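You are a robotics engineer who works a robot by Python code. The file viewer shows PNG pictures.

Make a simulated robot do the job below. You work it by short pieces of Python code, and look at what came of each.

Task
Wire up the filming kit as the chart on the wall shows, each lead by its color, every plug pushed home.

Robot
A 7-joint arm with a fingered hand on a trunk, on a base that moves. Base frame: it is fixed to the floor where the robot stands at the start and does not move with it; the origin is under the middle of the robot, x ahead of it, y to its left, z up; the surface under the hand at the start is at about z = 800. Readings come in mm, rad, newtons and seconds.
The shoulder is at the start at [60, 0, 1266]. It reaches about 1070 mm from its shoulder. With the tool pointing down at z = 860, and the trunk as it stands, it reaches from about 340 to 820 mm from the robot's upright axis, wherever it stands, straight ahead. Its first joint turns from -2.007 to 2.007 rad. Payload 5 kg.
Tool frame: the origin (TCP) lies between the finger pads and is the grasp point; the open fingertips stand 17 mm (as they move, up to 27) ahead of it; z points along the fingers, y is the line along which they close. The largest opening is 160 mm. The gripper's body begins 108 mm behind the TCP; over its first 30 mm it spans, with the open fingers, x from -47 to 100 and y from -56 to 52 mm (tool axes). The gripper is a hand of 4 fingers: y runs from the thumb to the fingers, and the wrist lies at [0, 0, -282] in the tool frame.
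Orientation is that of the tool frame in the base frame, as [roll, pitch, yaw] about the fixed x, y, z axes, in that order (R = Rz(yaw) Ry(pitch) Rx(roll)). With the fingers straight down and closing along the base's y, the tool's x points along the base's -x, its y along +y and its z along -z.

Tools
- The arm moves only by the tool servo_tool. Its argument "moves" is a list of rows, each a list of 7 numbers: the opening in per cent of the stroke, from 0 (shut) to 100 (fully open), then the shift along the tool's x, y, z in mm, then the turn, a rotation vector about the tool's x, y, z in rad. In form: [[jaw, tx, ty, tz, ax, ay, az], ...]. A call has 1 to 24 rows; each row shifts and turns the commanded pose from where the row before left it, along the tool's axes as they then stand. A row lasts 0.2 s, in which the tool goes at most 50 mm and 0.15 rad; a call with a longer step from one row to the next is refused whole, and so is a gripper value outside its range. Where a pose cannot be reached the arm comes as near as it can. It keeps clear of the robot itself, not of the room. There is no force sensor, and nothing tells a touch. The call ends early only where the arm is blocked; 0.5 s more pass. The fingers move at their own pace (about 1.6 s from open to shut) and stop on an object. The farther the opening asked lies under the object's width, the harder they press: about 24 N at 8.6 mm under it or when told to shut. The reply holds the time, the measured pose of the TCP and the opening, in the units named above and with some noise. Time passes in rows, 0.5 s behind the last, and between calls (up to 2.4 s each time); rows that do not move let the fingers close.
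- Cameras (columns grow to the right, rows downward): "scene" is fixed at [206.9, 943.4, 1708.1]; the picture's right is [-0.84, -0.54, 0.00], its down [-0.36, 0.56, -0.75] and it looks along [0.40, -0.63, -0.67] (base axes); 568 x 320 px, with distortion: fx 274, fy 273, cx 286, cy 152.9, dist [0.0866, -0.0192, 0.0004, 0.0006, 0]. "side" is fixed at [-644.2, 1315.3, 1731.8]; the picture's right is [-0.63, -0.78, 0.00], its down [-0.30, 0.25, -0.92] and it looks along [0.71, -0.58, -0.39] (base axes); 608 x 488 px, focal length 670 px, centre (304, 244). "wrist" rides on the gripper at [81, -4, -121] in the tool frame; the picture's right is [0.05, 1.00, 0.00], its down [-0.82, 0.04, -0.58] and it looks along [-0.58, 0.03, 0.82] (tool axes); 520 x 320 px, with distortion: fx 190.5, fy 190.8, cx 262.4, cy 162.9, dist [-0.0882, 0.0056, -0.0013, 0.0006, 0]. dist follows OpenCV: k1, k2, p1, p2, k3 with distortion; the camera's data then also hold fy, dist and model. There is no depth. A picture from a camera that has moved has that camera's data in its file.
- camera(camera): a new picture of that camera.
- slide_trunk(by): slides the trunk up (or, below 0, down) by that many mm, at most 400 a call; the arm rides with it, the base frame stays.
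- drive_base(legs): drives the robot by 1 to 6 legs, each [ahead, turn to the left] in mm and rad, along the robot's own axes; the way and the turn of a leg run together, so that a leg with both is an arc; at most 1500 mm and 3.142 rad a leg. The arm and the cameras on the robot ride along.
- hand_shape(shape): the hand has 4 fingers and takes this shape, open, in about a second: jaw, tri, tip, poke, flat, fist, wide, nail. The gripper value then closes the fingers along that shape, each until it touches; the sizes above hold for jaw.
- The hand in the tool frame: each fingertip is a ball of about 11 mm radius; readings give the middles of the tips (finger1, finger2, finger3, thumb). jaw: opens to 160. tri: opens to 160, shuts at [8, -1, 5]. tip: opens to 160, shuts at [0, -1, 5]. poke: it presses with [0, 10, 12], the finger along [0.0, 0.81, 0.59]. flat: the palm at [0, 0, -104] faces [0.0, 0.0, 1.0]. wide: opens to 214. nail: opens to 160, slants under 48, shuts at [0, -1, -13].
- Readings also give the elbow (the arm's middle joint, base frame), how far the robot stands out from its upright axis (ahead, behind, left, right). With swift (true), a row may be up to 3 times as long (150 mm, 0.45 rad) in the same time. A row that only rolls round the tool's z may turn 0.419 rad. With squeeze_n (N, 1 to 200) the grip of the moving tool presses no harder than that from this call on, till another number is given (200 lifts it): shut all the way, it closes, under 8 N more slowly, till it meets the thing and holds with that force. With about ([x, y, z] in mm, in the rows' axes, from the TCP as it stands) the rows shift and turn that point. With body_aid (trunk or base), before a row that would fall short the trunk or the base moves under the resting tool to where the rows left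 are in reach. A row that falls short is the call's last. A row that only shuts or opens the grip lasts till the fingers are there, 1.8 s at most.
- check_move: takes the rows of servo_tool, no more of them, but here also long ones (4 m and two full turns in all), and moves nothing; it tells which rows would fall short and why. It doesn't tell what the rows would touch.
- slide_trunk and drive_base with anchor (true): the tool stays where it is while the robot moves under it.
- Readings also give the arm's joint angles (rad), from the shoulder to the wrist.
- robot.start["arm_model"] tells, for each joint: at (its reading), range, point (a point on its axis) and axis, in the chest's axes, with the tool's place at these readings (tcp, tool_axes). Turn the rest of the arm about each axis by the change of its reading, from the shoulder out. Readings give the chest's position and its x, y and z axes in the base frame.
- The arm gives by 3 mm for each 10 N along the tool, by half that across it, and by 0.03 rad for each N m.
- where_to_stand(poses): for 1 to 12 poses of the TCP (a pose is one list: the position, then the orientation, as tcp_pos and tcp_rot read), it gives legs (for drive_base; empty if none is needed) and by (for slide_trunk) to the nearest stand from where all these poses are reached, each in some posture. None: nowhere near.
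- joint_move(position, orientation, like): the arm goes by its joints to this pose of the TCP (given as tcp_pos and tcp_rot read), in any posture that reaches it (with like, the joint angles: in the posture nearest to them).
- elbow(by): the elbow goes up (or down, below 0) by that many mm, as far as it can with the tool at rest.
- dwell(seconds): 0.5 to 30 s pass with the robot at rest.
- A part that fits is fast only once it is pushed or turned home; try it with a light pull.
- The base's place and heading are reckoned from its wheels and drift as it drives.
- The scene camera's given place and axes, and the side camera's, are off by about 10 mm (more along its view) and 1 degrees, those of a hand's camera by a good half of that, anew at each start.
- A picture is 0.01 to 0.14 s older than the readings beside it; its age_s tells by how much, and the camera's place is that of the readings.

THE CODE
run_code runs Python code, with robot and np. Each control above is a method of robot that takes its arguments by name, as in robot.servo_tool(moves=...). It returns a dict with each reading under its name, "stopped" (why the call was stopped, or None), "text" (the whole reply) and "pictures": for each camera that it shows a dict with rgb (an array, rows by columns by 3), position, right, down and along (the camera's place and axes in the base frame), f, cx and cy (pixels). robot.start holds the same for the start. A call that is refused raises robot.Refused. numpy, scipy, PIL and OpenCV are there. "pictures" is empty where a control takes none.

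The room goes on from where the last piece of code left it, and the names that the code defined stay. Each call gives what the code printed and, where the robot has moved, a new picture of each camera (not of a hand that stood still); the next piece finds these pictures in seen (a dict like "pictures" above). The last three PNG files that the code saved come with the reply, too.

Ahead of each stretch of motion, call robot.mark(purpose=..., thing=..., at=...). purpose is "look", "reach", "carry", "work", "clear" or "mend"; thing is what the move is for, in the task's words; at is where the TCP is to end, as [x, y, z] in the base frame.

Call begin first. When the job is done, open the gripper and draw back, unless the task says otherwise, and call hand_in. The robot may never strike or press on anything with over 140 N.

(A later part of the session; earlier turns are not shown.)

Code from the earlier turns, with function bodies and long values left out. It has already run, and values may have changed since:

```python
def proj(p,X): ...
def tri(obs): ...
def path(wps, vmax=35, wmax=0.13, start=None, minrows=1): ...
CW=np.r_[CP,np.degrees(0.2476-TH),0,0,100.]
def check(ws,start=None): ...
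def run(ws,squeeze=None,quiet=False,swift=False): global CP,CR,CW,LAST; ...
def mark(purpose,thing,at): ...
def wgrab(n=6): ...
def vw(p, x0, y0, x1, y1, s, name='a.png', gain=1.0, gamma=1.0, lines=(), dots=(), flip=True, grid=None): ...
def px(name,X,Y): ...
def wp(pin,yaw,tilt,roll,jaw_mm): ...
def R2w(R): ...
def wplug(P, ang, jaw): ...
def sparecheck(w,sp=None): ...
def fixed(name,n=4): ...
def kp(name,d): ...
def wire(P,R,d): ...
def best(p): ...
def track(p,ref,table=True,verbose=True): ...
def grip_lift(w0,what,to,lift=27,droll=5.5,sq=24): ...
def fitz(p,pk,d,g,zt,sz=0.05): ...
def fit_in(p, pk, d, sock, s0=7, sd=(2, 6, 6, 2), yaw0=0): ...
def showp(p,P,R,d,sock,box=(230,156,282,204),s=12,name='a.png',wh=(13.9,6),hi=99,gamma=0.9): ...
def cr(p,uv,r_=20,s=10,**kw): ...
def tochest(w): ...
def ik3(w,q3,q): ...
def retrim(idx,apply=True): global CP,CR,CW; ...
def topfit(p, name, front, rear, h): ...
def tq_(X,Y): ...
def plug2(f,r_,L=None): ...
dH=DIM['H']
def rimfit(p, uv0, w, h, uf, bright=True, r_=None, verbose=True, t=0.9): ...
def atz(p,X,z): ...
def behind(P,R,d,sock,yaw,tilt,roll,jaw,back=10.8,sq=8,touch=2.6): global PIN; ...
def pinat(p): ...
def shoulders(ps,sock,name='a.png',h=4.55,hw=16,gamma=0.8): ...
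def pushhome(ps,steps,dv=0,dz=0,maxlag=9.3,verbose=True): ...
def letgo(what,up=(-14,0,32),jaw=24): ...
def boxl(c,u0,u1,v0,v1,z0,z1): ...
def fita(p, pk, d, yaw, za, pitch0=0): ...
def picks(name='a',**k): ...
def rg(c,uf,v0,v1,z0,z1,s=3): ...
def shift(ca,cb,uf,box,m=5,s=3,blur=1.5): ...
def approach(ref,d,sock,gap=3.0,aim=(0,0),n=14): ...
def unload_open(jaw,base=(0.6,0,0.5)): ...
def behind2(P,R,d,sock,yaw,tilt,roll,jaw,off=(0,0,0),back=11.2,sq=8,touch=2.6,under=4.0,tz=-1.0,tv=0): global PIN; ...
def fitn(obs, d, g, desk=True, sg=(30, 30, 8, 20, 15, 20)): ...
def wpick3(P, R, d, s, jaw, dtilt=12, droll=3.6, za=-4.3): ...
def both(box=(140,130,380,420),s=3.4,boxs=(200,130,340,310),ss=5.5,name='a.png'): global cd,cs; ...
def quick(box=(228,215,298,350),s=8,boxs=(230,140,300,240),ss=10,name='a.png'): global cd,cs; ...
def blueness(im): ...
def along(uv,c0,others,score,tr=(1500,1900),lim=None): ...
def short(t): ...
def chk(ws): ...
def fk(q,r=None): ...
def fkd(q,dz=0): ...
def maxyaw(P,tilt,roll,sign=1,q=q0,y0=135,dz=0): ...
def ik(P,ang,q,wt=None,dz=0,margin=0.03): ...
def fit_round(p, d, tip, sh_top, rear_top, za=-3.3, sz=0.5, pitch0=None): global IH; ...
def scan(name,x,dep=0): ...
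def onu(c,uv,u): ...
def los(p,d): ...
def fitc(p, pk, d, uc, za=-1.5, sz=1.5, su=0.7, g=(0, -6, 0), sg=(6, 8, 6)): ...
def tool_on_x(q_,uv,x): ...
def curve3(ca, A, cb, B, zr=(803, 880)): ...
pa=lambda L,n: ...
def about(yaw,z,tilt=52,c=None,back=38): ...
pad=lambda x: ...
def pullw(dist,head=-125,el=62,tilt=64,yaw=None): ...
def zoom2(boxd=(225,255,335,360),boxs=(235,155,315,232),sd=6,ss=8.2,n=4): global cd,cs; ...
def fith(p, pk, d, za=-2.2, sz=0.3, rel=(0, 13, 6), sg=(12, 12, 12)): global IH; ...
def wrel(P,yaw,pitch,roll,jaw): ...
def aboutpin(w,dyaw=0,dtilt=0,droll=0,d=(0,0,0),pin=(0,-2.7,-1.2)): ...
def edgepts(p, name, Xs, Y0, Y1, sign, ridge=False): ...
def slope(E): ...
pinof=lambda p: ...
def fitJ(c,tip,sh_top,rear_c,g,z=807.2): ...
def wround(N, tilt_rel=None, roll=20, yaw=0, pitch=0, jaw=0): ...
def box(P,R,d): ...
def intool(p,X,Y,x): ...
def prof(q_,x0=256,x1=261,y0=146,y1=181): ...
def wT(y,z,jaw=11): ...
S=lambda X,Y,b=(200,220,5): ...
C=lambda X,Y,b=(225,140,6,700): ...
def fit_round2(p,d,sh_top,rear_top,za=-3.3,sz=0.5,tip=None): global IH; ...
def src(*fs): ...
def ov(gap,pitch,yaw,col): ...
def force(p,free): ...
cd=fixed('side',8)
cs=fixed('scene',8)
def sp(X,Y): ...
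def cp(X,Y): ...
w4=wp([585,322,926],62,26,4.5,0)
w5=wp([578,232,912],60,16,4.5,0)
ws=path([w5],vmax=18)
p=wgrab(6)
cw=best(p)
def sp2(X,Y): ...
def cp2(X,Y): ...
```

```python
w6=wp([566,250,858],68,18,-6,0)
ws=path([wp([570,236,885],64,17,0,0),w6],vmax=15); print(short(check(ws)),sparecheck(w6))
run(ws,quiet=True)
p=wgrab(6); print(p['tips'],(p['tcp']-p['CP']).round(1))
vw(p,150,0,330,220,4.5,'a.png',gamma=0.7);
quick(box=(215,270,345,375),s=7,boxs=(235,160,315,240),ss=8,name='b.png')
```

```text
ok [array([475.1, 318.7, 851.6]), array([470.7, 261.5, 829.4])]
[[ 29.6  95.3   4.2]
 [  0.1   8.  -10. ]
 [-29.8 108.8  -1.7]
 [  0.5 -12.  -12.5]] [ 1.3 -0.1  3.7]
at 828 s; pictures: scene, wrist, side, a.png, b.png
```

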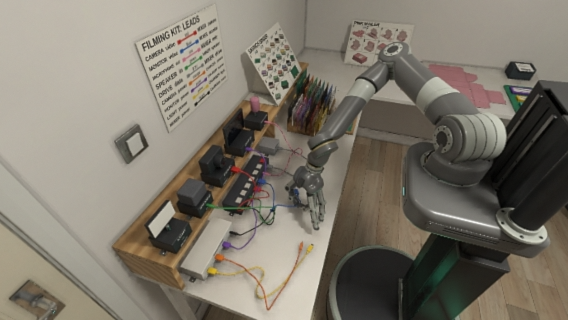

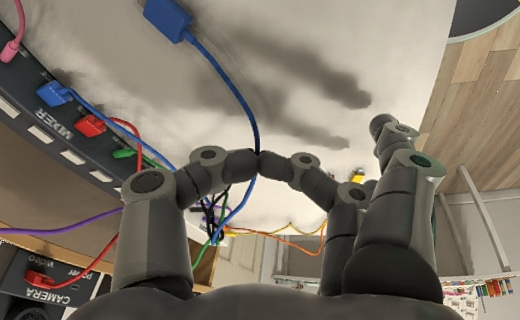

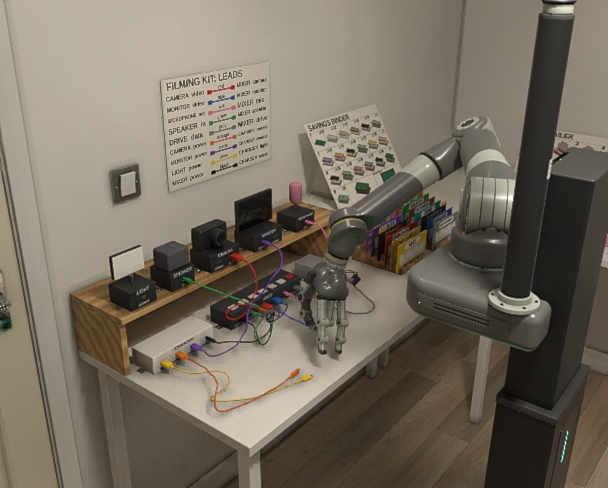

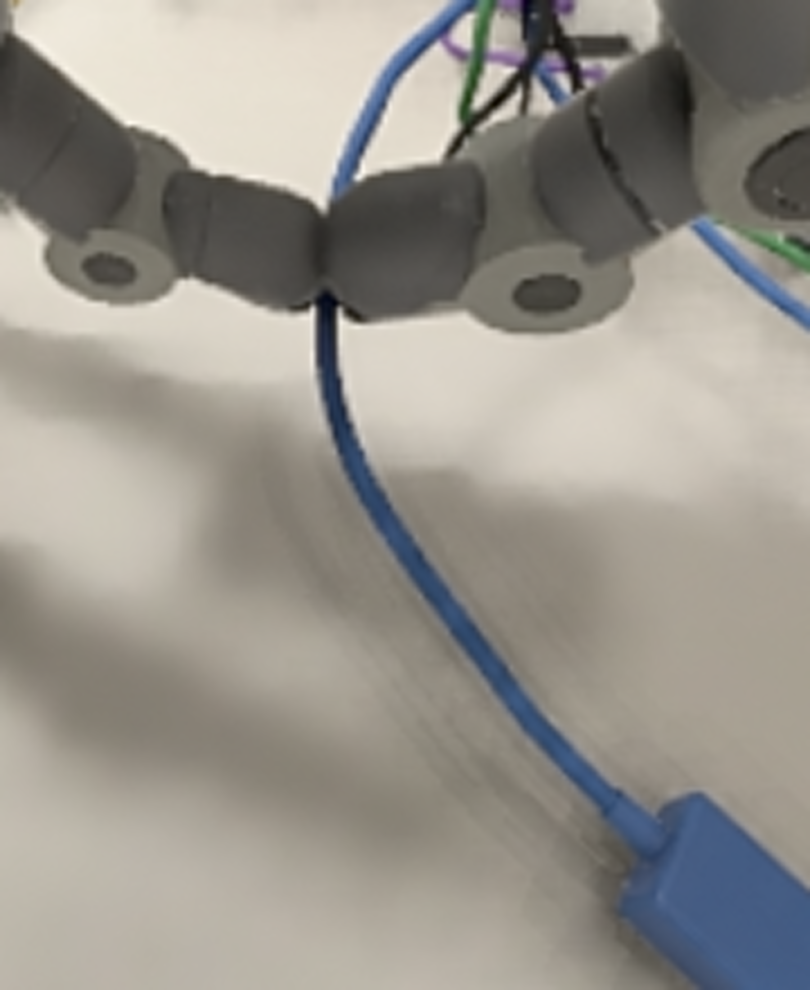

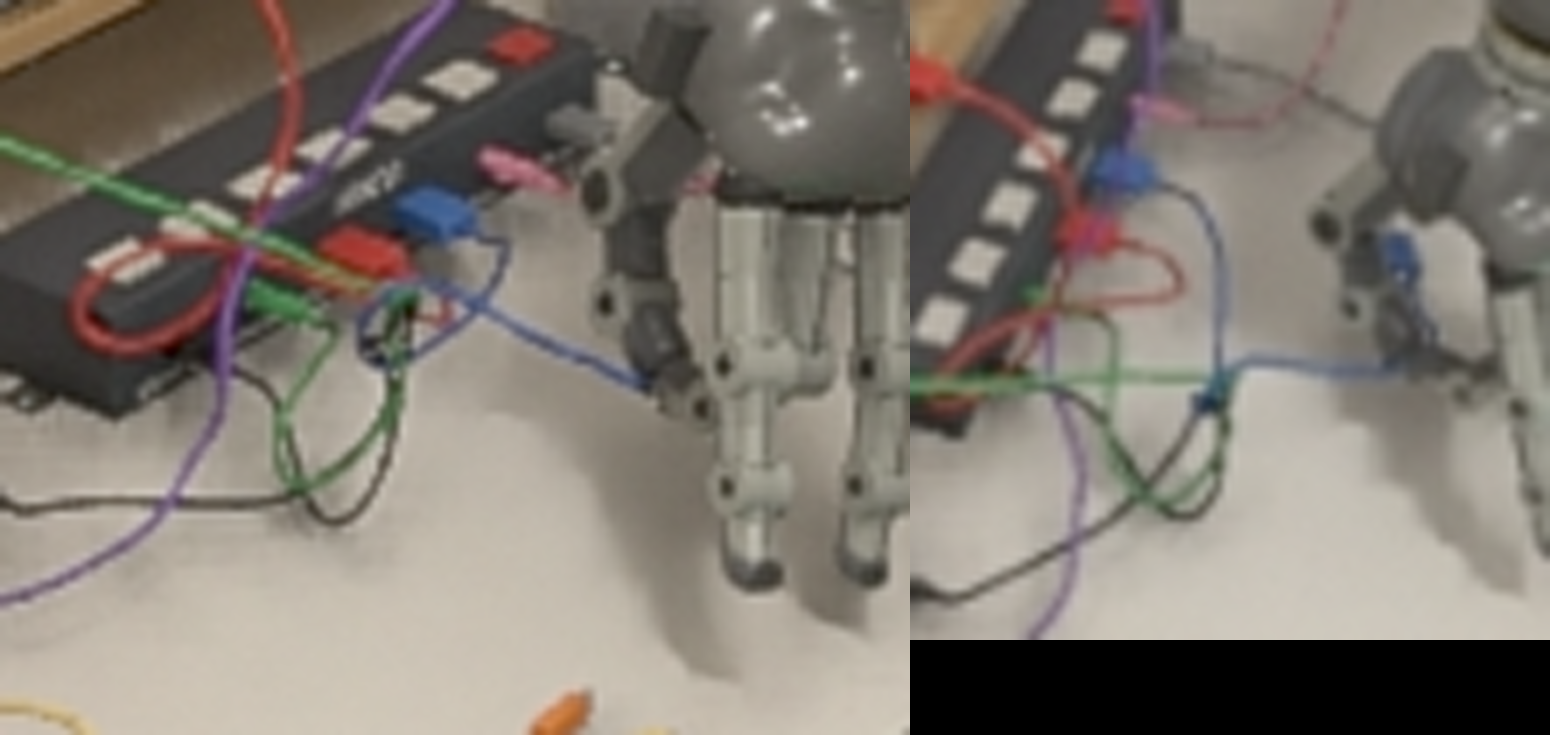

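```python
w7=wp([574,260,850],70,16,0,0); w8=w7.copy(); w8[6]=20/1.6
w9=w8+[-6,-8,45,-8,0,3,0]
mark('clear','blue lead',w9)
run(path([w7],vmax=10)+[w8],squeeze=200,quiet=True)
run(path([w9],vmax=25),quiet=True)
p=wgrab(8)
vw(p,150,0,330,220,4.5,'a.png',gamma=0.7);
quick(box=(215,270,345,375),s=7,boxs=(235,160,315,240),ss=8,name='b.png')
```

```text
at 831 s; pictures: scene, wrist, side, a.png, b.png
```

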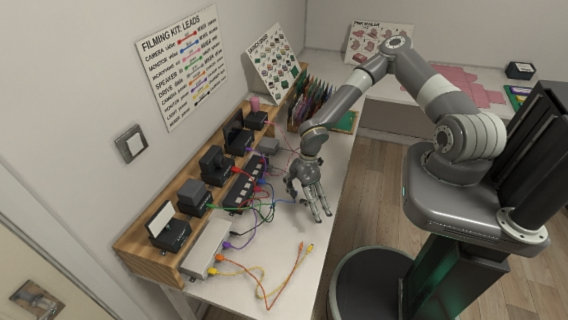

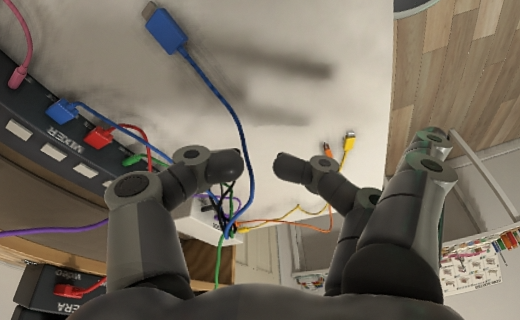

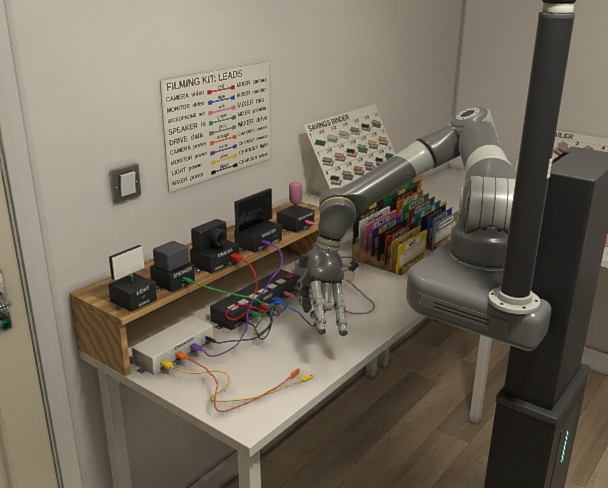

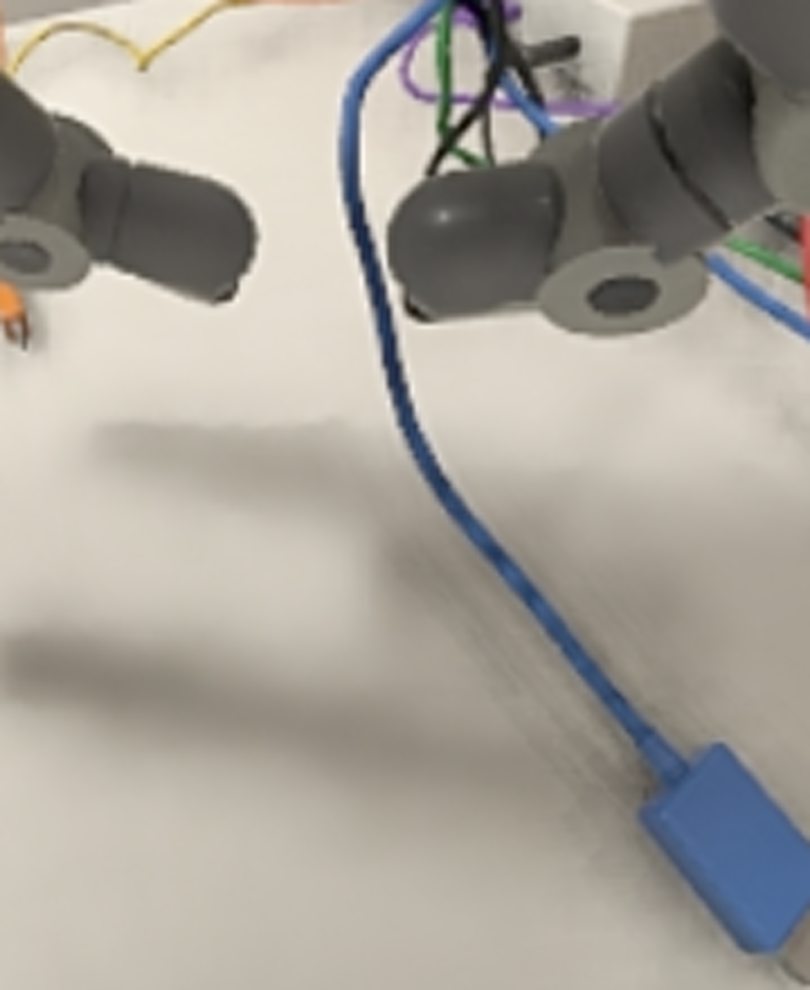

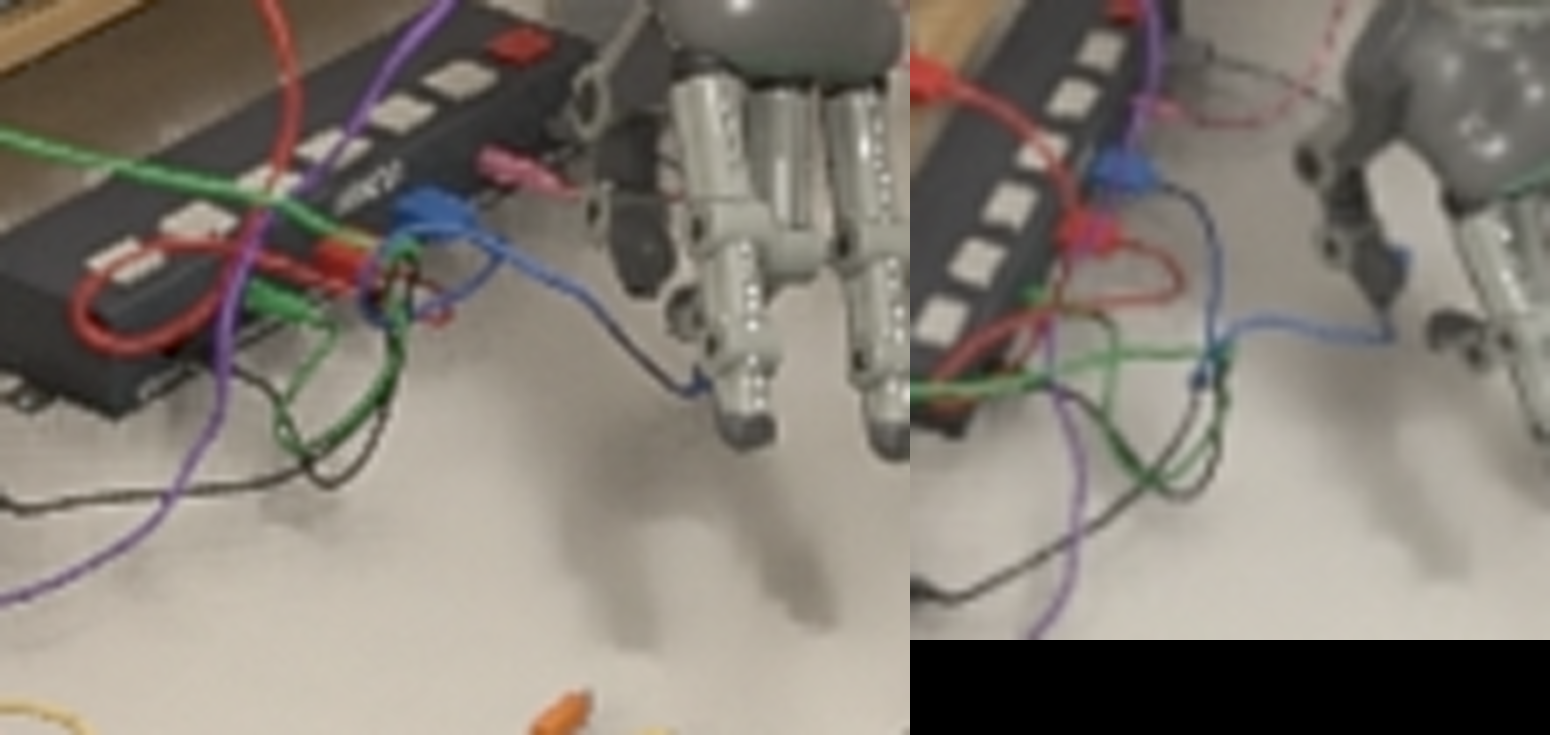

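```python
pk3=p; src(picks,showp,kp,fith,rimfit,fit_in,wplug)
vw(p,132,0,202,70,13,'a.png',gamma=0.8);
```

```text
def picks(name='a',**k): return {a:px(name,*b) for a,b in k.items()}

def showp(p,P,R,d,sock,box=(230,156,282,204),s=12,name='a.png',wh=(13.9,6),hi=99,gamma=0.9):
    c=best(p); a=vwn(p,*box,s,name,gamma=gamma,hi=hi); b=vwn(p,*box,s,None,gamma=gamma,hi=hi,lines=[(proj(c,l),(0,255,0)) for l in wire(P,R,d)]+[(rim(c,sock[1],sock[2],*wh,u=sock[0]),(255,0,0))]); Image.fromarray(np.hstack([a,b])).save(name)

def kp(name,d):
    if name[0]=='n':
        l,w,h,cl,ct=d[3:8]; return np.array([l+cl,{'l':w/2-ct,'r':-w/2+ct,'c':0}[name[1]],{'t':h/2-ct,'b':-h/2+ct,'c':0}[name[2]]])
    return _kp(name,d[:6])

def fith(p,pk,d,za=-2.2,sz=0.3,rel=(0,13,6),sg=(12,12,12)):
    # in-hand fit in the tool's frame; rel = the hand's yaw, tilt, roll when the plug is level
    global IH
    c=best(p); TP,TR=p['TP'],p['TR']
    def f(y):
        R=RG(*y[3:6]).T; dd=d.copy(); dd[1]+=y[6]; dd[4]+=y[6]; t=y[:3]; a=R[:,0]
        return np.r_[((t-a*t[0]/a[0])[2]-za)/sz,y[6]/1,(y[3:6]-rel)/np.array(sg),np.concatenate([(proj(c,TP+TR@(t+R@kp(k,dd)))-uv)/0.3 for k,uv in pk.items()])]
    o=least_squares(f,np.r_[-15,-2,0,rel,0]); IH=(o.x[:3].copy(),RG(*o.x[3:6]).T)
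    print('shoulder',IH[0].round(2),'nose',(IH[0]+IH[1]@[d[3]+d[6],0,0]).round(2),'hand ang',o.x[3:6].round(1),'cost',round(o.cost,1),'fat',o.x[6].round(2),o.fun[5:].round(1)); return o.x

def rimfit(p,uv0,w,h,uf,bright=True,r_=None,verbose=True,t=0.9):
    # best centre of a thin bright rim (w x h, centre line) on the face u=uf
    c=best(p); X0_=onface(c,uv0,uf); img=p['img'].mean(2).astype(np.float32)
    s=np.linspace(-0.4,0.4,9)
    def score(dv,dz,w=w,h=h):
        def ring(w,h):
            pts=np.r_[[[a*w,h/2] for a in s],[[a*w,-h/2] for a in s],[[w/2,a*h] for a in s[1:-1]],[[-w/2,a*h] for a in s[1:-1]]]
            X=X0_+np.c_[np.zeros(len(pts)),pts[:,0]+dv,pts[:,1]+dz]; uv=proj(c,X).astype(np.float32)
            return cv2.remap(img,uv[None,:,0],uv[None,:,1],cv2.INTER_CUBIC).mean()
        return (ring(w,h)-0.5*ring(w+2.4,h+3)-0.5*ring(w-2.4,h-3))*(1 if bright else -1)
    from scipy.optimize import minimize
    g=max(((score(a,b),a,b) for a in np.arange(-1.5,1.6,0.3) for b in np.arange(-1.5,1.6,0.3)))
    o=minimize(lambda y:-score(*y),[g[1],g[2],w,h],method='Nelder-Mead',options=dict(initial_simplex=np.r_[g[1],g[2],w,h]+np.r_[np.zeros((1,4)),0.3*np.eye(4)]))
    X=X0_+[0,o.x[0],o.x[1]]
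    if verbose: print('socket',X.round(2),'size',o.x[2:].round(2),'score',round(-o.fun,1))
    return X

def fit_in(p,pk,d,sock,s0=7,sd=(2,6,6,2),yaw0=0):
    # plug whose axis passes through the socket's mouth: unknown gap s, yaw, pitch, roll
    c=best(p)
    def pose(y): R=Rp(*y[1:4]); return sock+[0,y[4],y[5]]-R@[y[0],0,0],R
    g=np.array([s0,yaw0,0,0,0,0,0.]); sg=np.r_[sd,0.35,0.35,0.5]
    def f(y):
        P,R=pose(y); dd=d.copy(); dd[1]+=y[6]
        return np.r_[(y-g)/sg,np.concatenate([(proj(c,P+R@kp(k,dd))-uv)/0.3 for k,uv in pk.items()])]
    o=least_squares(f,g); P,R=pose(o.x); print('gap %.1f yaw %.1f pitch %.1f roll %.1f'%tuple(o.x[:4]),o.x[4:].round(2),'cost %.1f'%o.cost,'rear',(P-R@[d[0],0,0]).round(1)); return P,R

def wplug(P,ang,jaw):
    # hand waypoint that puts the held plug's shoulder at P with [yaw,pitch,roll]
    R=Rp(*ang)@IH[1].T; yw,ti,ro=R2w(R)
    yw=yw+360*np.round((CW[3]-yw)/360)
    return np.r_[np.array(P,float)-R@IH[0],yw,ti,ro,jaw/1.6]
at 831 s; pictures: a.png
```

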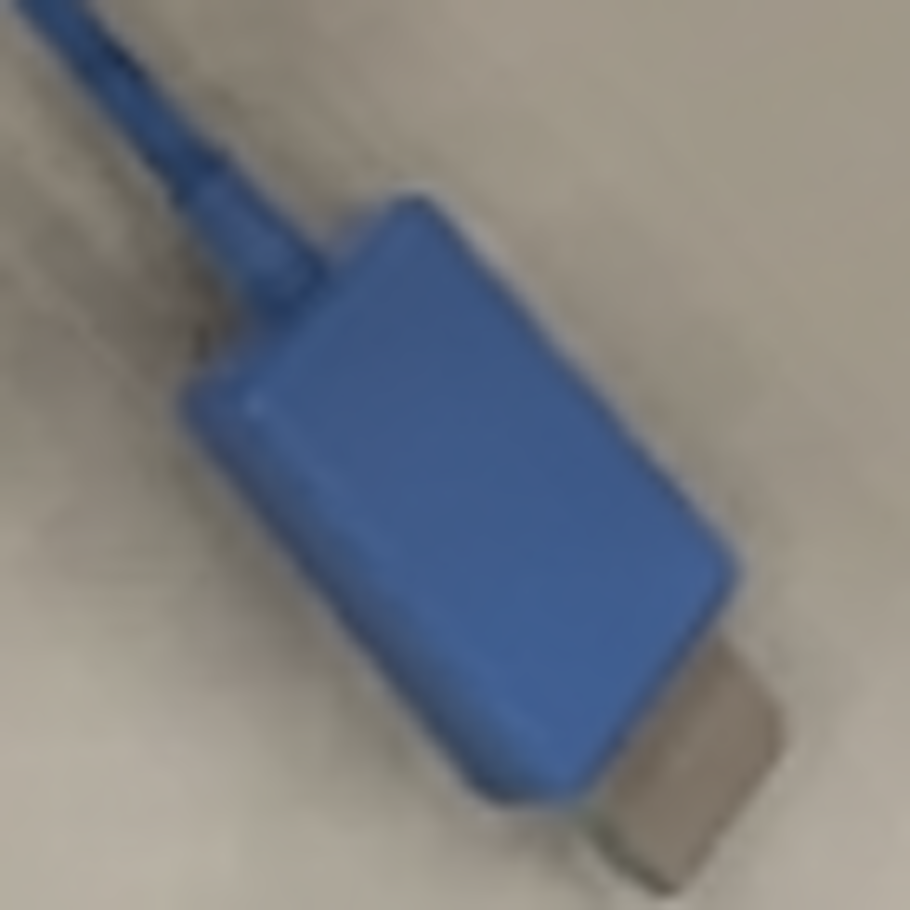

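```python
pkb=picks('a',rlt=(418,188),rrt=(240,400),rrb=(178,402),flt=(745,570),frt=(562,808),frb=(490,805))
c3=best(pk3)
P,R=fitn([(c3,pkb,0.3)],dH,np.array([605,160,808,-75,-10,0.]))
vw(p,132,0,202,70,13,'a.png',gamma=0.8,lines=[(proj(c3,l),(0,255,0)) for l in wire(P,R,dH)]);
w0=wpick3(P,R,dH,7.5,21,dtilt=17,droll=6); print(w0.round(1),sparecheck(w0))
```

```text
shoulder [609.8 144.6 806.9] ang [-77.3 -17.7   1.7] rear [603.7 171.6 815.7] cost 6.4
[607.8 165.1 809.4 -79.7  -0.9   7.3  13.1] [array([732.5, 157.5, 840.1]), array([720.9, 216.4, 838.1])]
at 831 s; pictures: a.png
```

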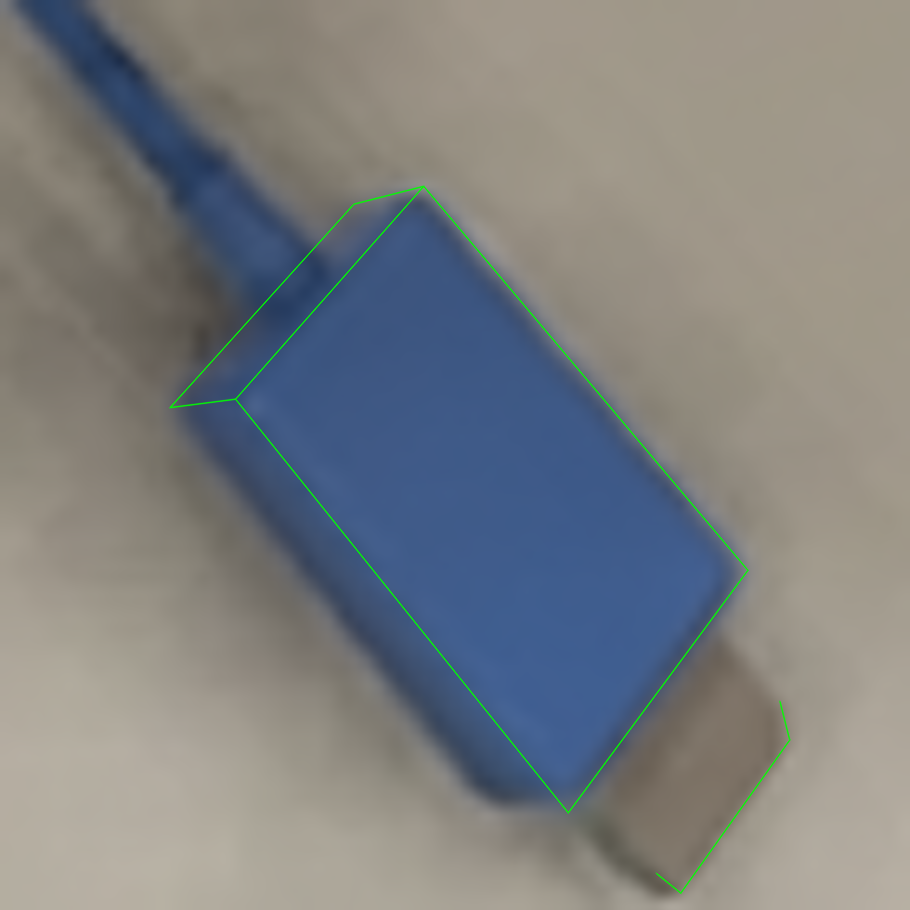

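```python
wa=w0+[-2,2,34,0,3,0,0]
ws=path([[580,200,922,22,10,7,21/1.6],[594,160,912,-42,5,9,21/1.6],wa],wmax=0.145)
print(short(check(ws)),len(ws))
mark('reach','blue plug',w0); run(ws,quiet=True)
p=wgrab(12); pk4=p; c4=best(p)
uv=proj(c4,P-R[:,0]*10); print(uv)
vw(p,uv[0]-35,uv[1]-38,uv[0]+35,uv[1]+32,13,'a.png',gamma=0.8);
vw(p,uv[0]-35,uv[1]-38,uv[0]+35,uv[1]+32,7,'b.png',gamma=0.8,lines=[(proj(c4,l),(0,255,0)) for l in wire(P,R,dH)]);
```

```text
ok 19
[254.282 146.468]
at 835 s; pictures: scene, wrist, side, a.png, b.png
```

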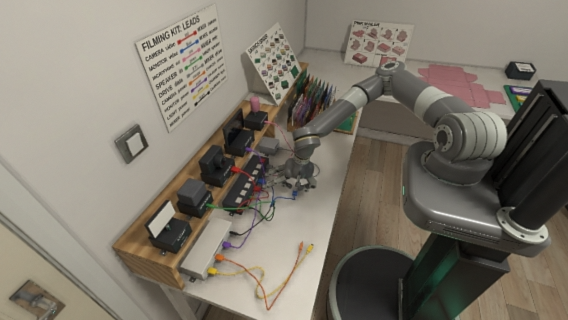

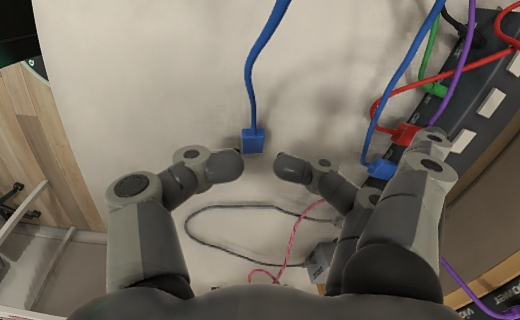

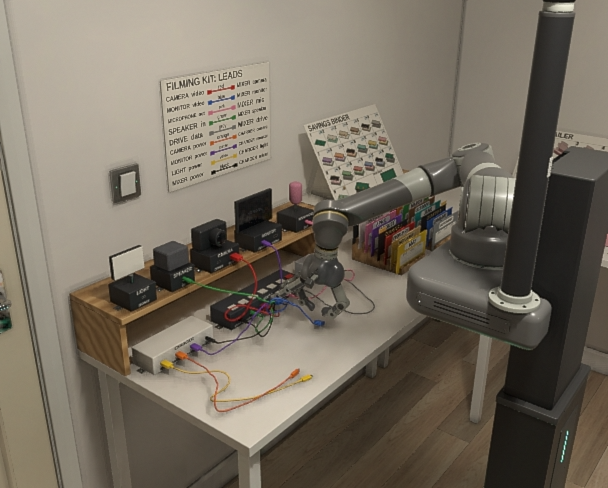

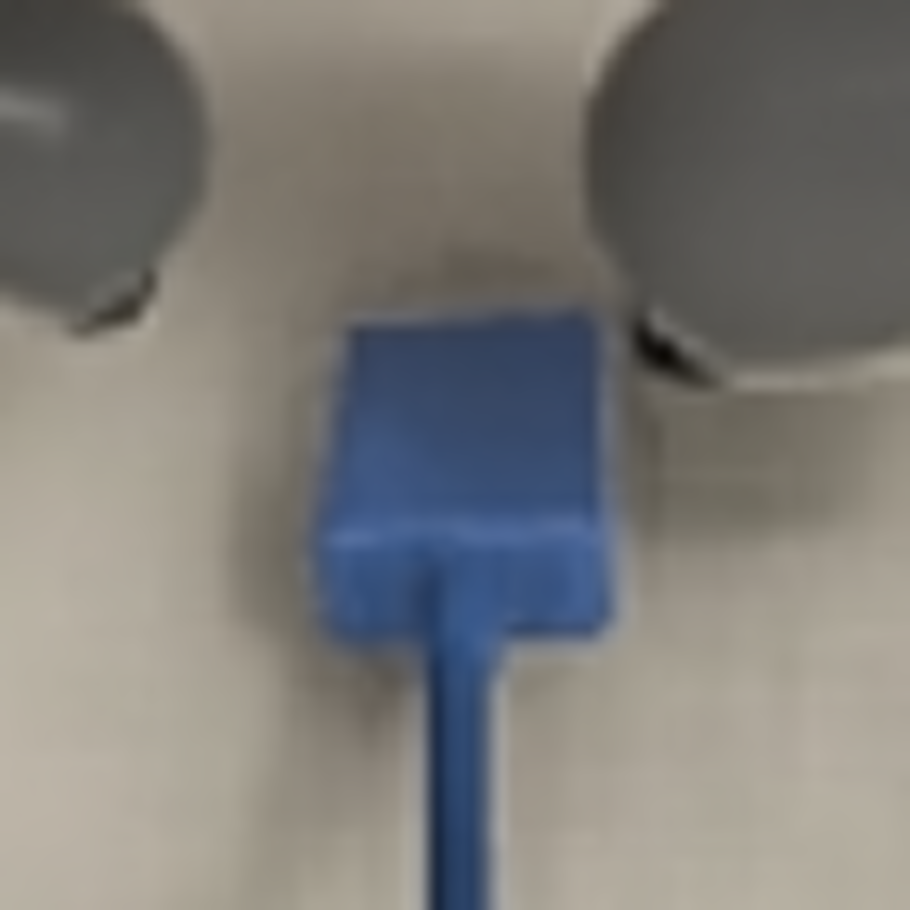

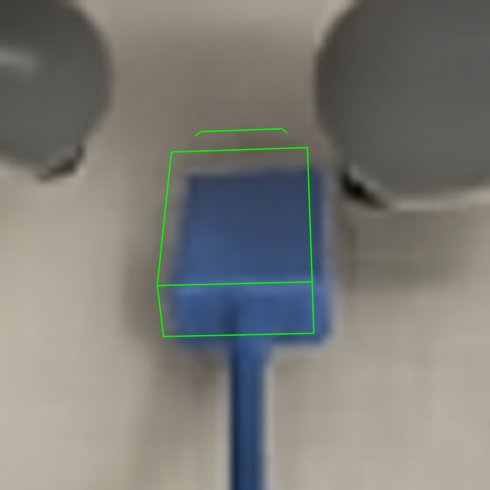

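```python
pkc=picks('a',flt=(345,322),frt=(600,310),rlt=(316,535),rrt=(615,520),rlb=(328,645),rrb=(612,636))
P1,R1=fitn([(c4,pkc,0.3)],dH,np.array([608,145,808,-77,-20,0.]))
P2,R2=fitn([(c4,pkc,0.3),(c3,pkb,0.5)],dH,np.array([608,145,808,-77,-20,0.]))
print(p['TP']-p['CP'],p['tcp']-p['CP'],pk3['tcp']-pk3['CP'])
vw(p,uv[0]-35,uv[1]-38,uv[0]+35,uv[1]+32,10,'b.png',gamma=0.8,lines=[(proj(c4,l),(0,255,0)) for l in wire(P1,R1,dH)]+[(proj(c4,l),(255,0,0)) for l in wire(P2,R2,dH)]);
cd=fixed('side',10); q=proj(cd,P1); vw(cd,q[0]-25,q[1]-20,q[0]+15,q[1]+12,20,'c.png',flip=False,gamma=0.8,lines=[(proj(cd,l),(0,255,0)) for l in wire(P1,R1,dH)]);
```

```text
shoulder [606.5 148.8 807.7] ang [-77.1 -25.7   1. ] rear [600.7 174.4 820.3] cost 1.8
shoulder [608.4 145.6 805.9] ang [-76.2 -20.7   0.9] rear [601.9 172.  816.2] cost 118.3
[ 0.339 -0.307  1.233] [ 0.679 -0.614  2.467] [ 1.132 -1.756  1.168]
at 835 s; pictures: b.png, c.png
```

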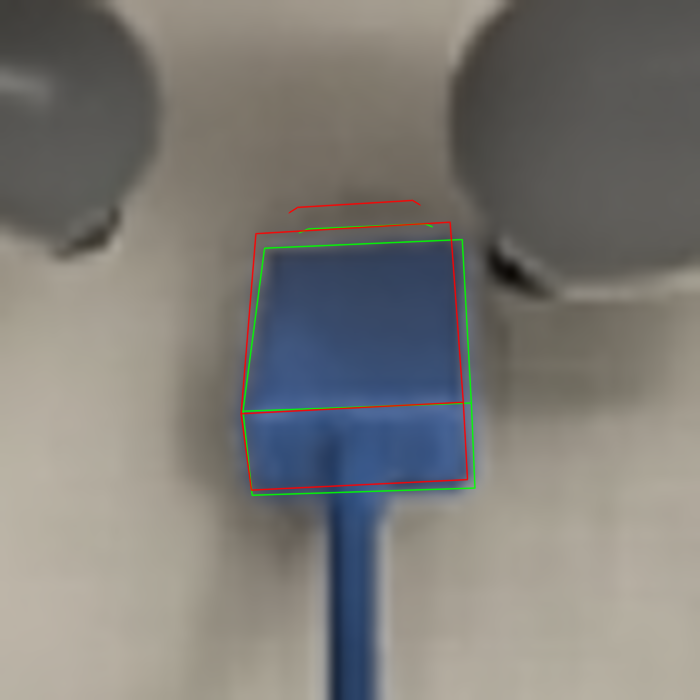

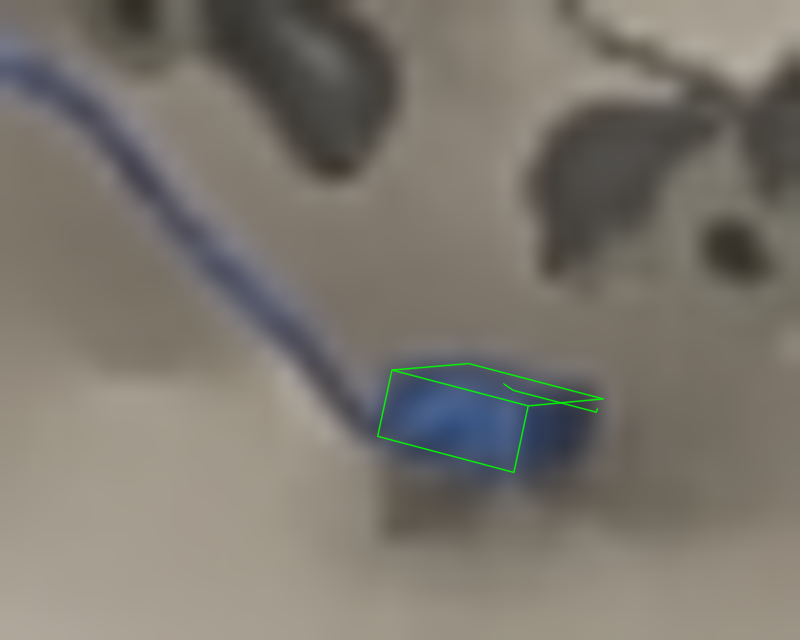

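```python
w0=wpick3(P1,R1,dH,7.5,21,dtilt=18,droll=6,za=-4.8); w0[:3]-=p['TP']-p['CP']
print(w0.round(1),sparecheck(w0))
ws=path([w0+[0,1,14,0,2,0,0],w0],vmax=12); run(ws,quiet=True)
p=wgrab(12); track(p,pk4); pk5=p; c5=best(p)
uv=proj(c5,P1-R1[:,0]*10)
vw(p,uv[0]-35,uv[1]-38,uv[0]+35,uv[1]+32,13,'a.png',gamma=0.8);
vw(p,uv[0]-35,uv[1]-38,uv[0]+35,uv[1]+32,7,'b.png',gamma=0.8,lines=[(proj(c5,l),(0,255,0)) for l in wire(P1,R1,dH)]); print(p['tips'])
```

```text
[604.2 169.2 811.3 -80.1  -7.8   6.3  13.1] [array([732. , 159.4, 837. ]), array([718.2, 217.8, 841.3])]
track [-0.16 -2.55  0.38] [ 0.18 -0.14 -0.24] sd [0.72 0.39 0.54] n 3 1 res 0.61
[[ 29.9 123.5 -14.8]
 [ -0.3  20.1 -11.9]
 [-29.7 125.2 -15.1]
 [  1.  -23.5 -14.9]]
at 836 s; pictures: scene, wrist, side, a.png, b.png
```

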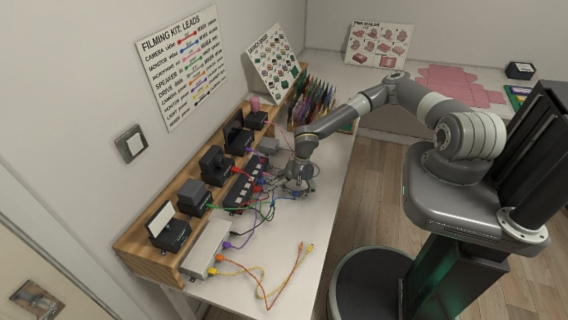

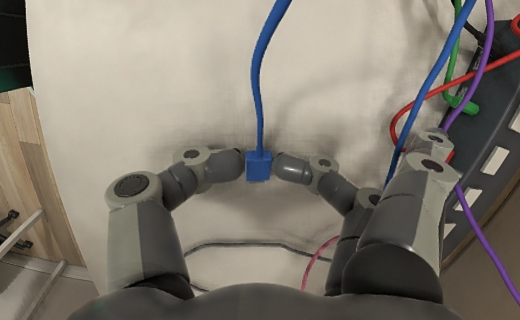

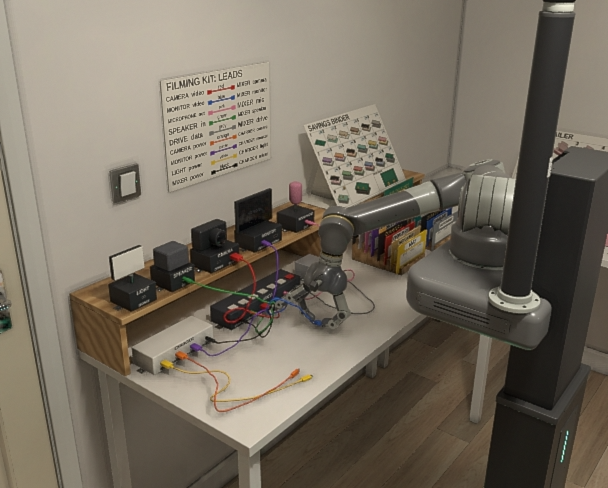

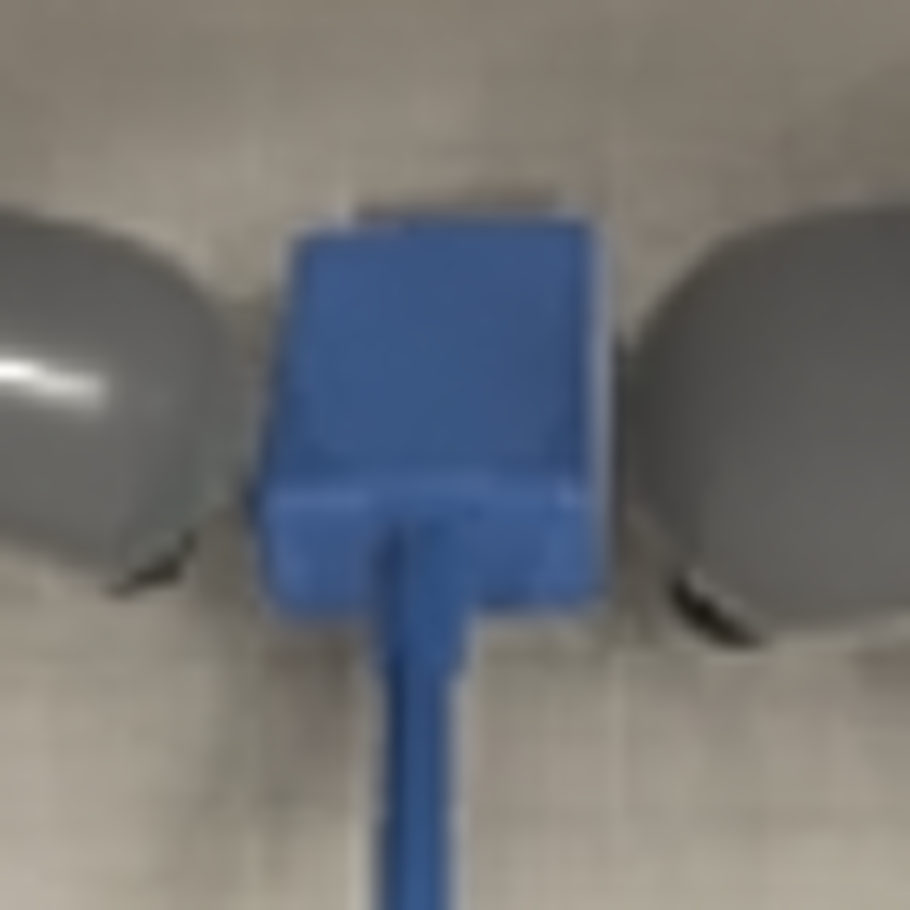

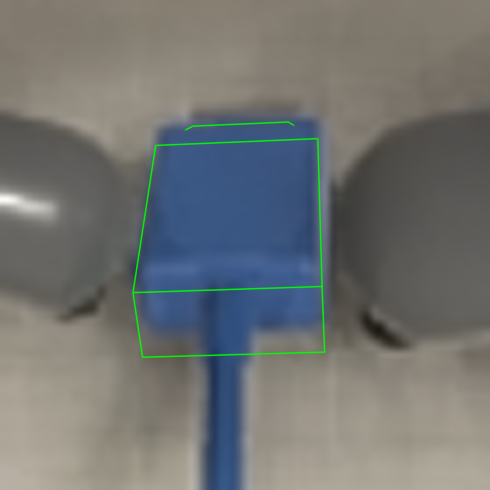

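```python
p.pop('TP'); p.pop('TR'); c5=best(p); print(p['TP']-p['CP'])
pkd=picks('a',flt=(290,230),frt=(600,215),rlt=(250,492),rrt=(608,482),rlb=(268,618),rrb=(606,606))
for obs in ([(c5,pkd,0.3)],[(c5,pkd,0.3),(c4,pkc,0.3)]):
    P2,R2=fitn(obs,dH,np.array([608,145,808,-77,-25,0.]))
    g=P2-R2[:,0]*(dH[0]-7.5); print('grip pt in tool',(p['TR'].T@(g-p['TP'])).round(1),'rel',np.round(R2w(R2.T@p['TR']),1))
```

```text
[ 0.31  -0.622  1.107]
shoulder [607.5 147.2 807.7] ang [-77.1 -25.3   1.1] rear [601.7 172.9 820.2] cost 2.4
grip pt in tool [-1.4 -1.2 -5. ] rel [-0.1 17.5  6.1]
shoulder [607.3 147.3 807.1] ang [-77.2 -24.9   0.9] rear [601.4 173.1 819.3] cost 61.6
grip pt in tool [-1.2 -1.5 -4.2] rel [-0.1 17.1  6.3]
at 836 s; pictures: none, as the robot has not moved
```

```python
d=dH.copy()
r=grip_lift(CW.copy(),'blue plug',[780,84,985],lift=32,droll=3,sq=12)
p=wgrab(10); print(p['tips'],r['gripper_width'])
vw(p,222,125,292,195,13,'a.png',gamma=0.8);
quick(box=(215,270,345,375),s=7,boxs=(235,160,315,240),ss=8,name='b.png')
```

```text
t 837.4 cmd [604.2 169.2 811.3 -80.1  -7.8   6.3   0. ] err [ 1.7 -0.3  2.5] [ 0.22 -0.52 -0.07] w 13.9 q [ 1.25  1.72  1.21  2.04 -2.22  1.35  0.3 ] tips [0.1, 17.0, -11.7] [-0.3, -19.5, -14.0]
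t 838.7 cmd [604.2 169.2 843.3 -80.1  -7.8   9.3   0. ] err [ 0.2 -0.7  3.1] [-0.11 -0.01  0.11] w 13.1 q [ 1.29  1.68  1.25  2.12 -2.22  1.36  0.32] tips [0.1, 17.0, -11.7] [-0.3, -19.5, -14.0]
[[ 29.6  95.    4.2]
 [  0.1  17.  -11.7]
 [-30.1 102.4   0.4]
 [ -0.3 -19.5 -14. ]] 13.1
at 839 s; pictures: scene, wrist, side, a.png, b.png
```

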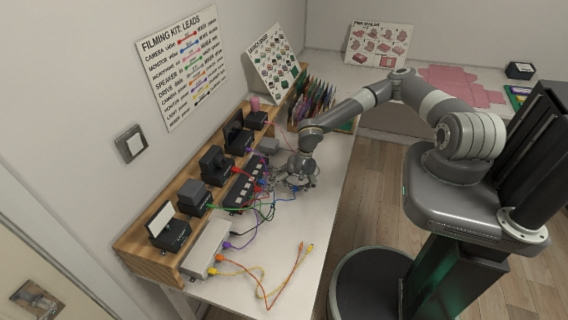

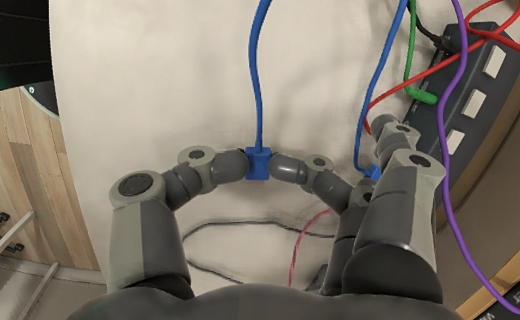

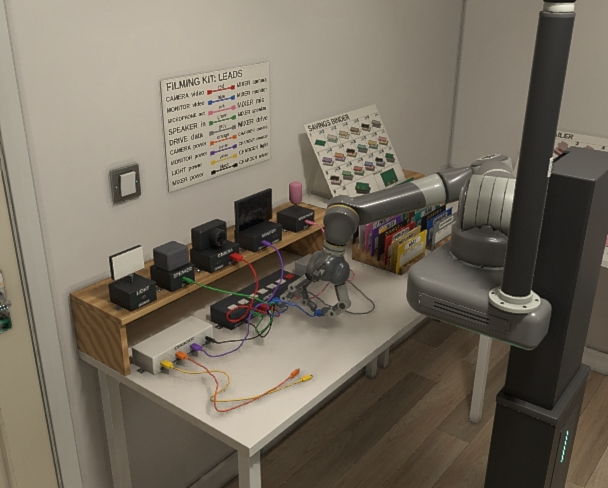

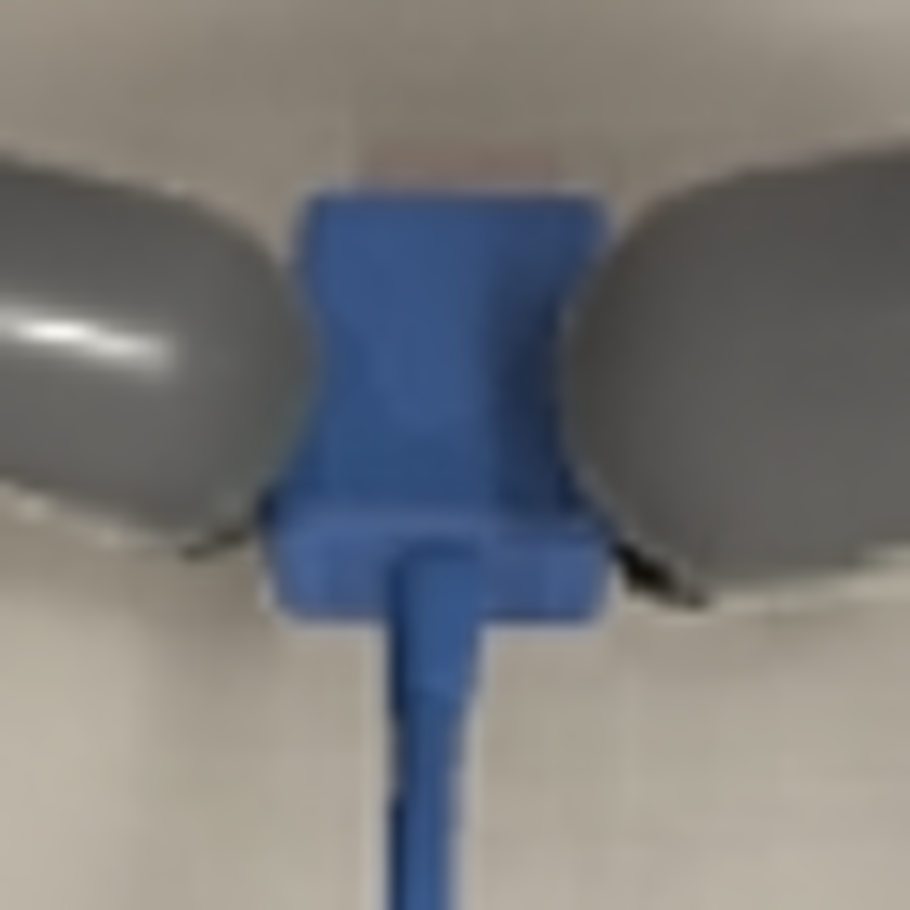

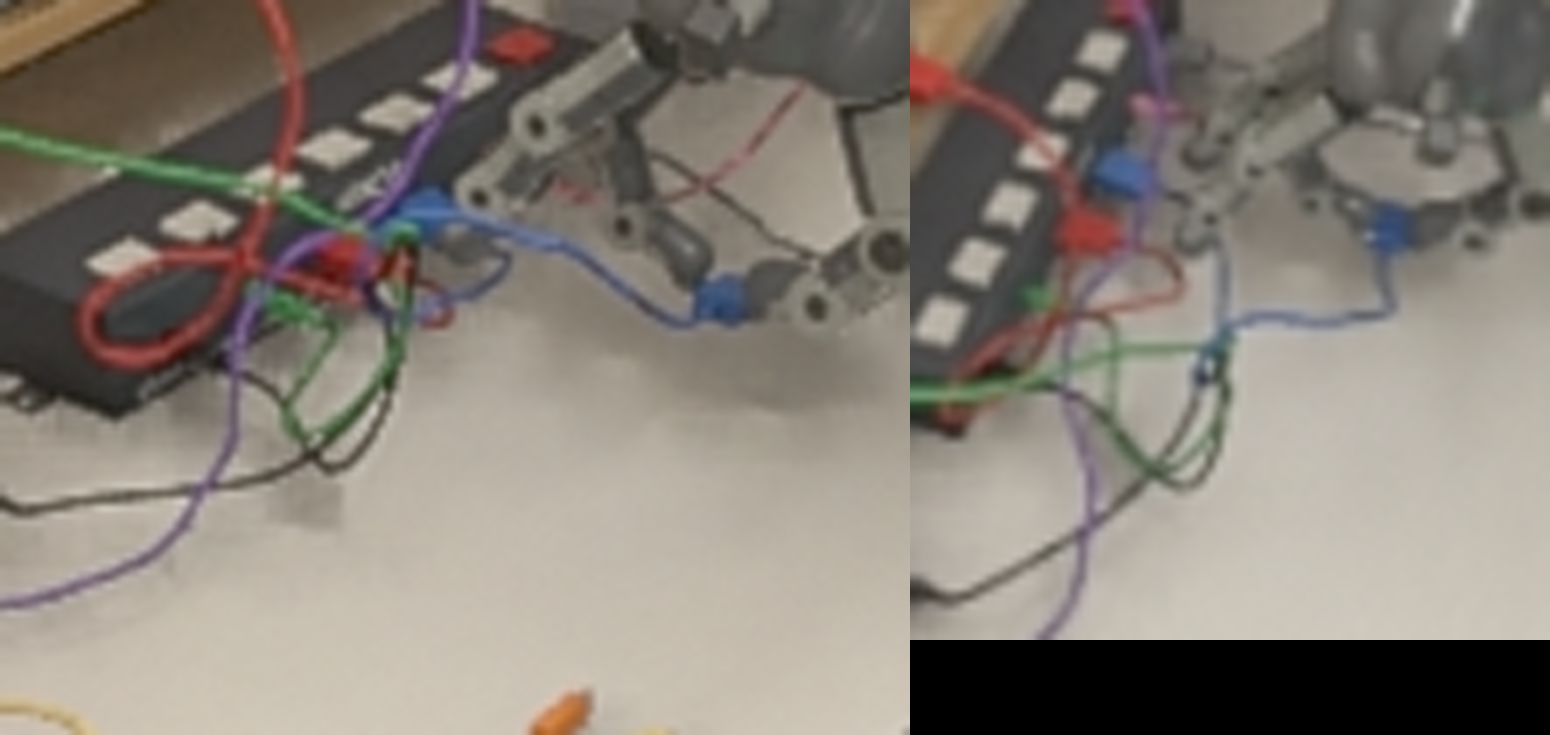

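```python
pke=picks('a',flt=(303,190),frt=(608,193),rlt=(262,502),rrt=(618,515),rlb=(280,622),rrb=(606,628))
fith(p,pke,d,za=-2.5,sz=0.6,rel=(0,17,5))
w1=np.array([672,108,985,-32,14,7,0.])
ws=path([[604,160,900,-76,0,9,0],[622,132,965,-58,8,9,0],w1],vmax=24,wmax=0.11)
print(short(check(ws)),len(ws))
mark('carry','blue plug',[795,84,982]); run(ws,quiet=True)
p=wgrab(8); print(p['tips'],p['tcp']-p['CP'])
vw(p,222,125,292,195,9,'a.png',gamma=0.8);
quick(box=(195,235,325,365),s=7,boxs=(215,135,305,235),ss=8,name='b.png')
```

```text
shoulder [-20.71  -1.68   0.49] nose [-29.87  -1.63   2.13] hand ang [-0.4 10.1  2.5] cost 9.6 fat 0.19 [-0.2 -0.6 -0.  -0.9 -1.1 -2.1  0.8 -0.6  1.3  2.1 -0.7  1.7]
ok 12
[[ 29.6  93.7   4.3]
 [  0.1  17.  -11.7]
 [-30.5  97.5   3.5]
 [ -0.3 -19.5 -14. ]] [0.439 0.044 2.8  ]
at 842 s; pictures: scene, wrist, side, a.png, b.png
```

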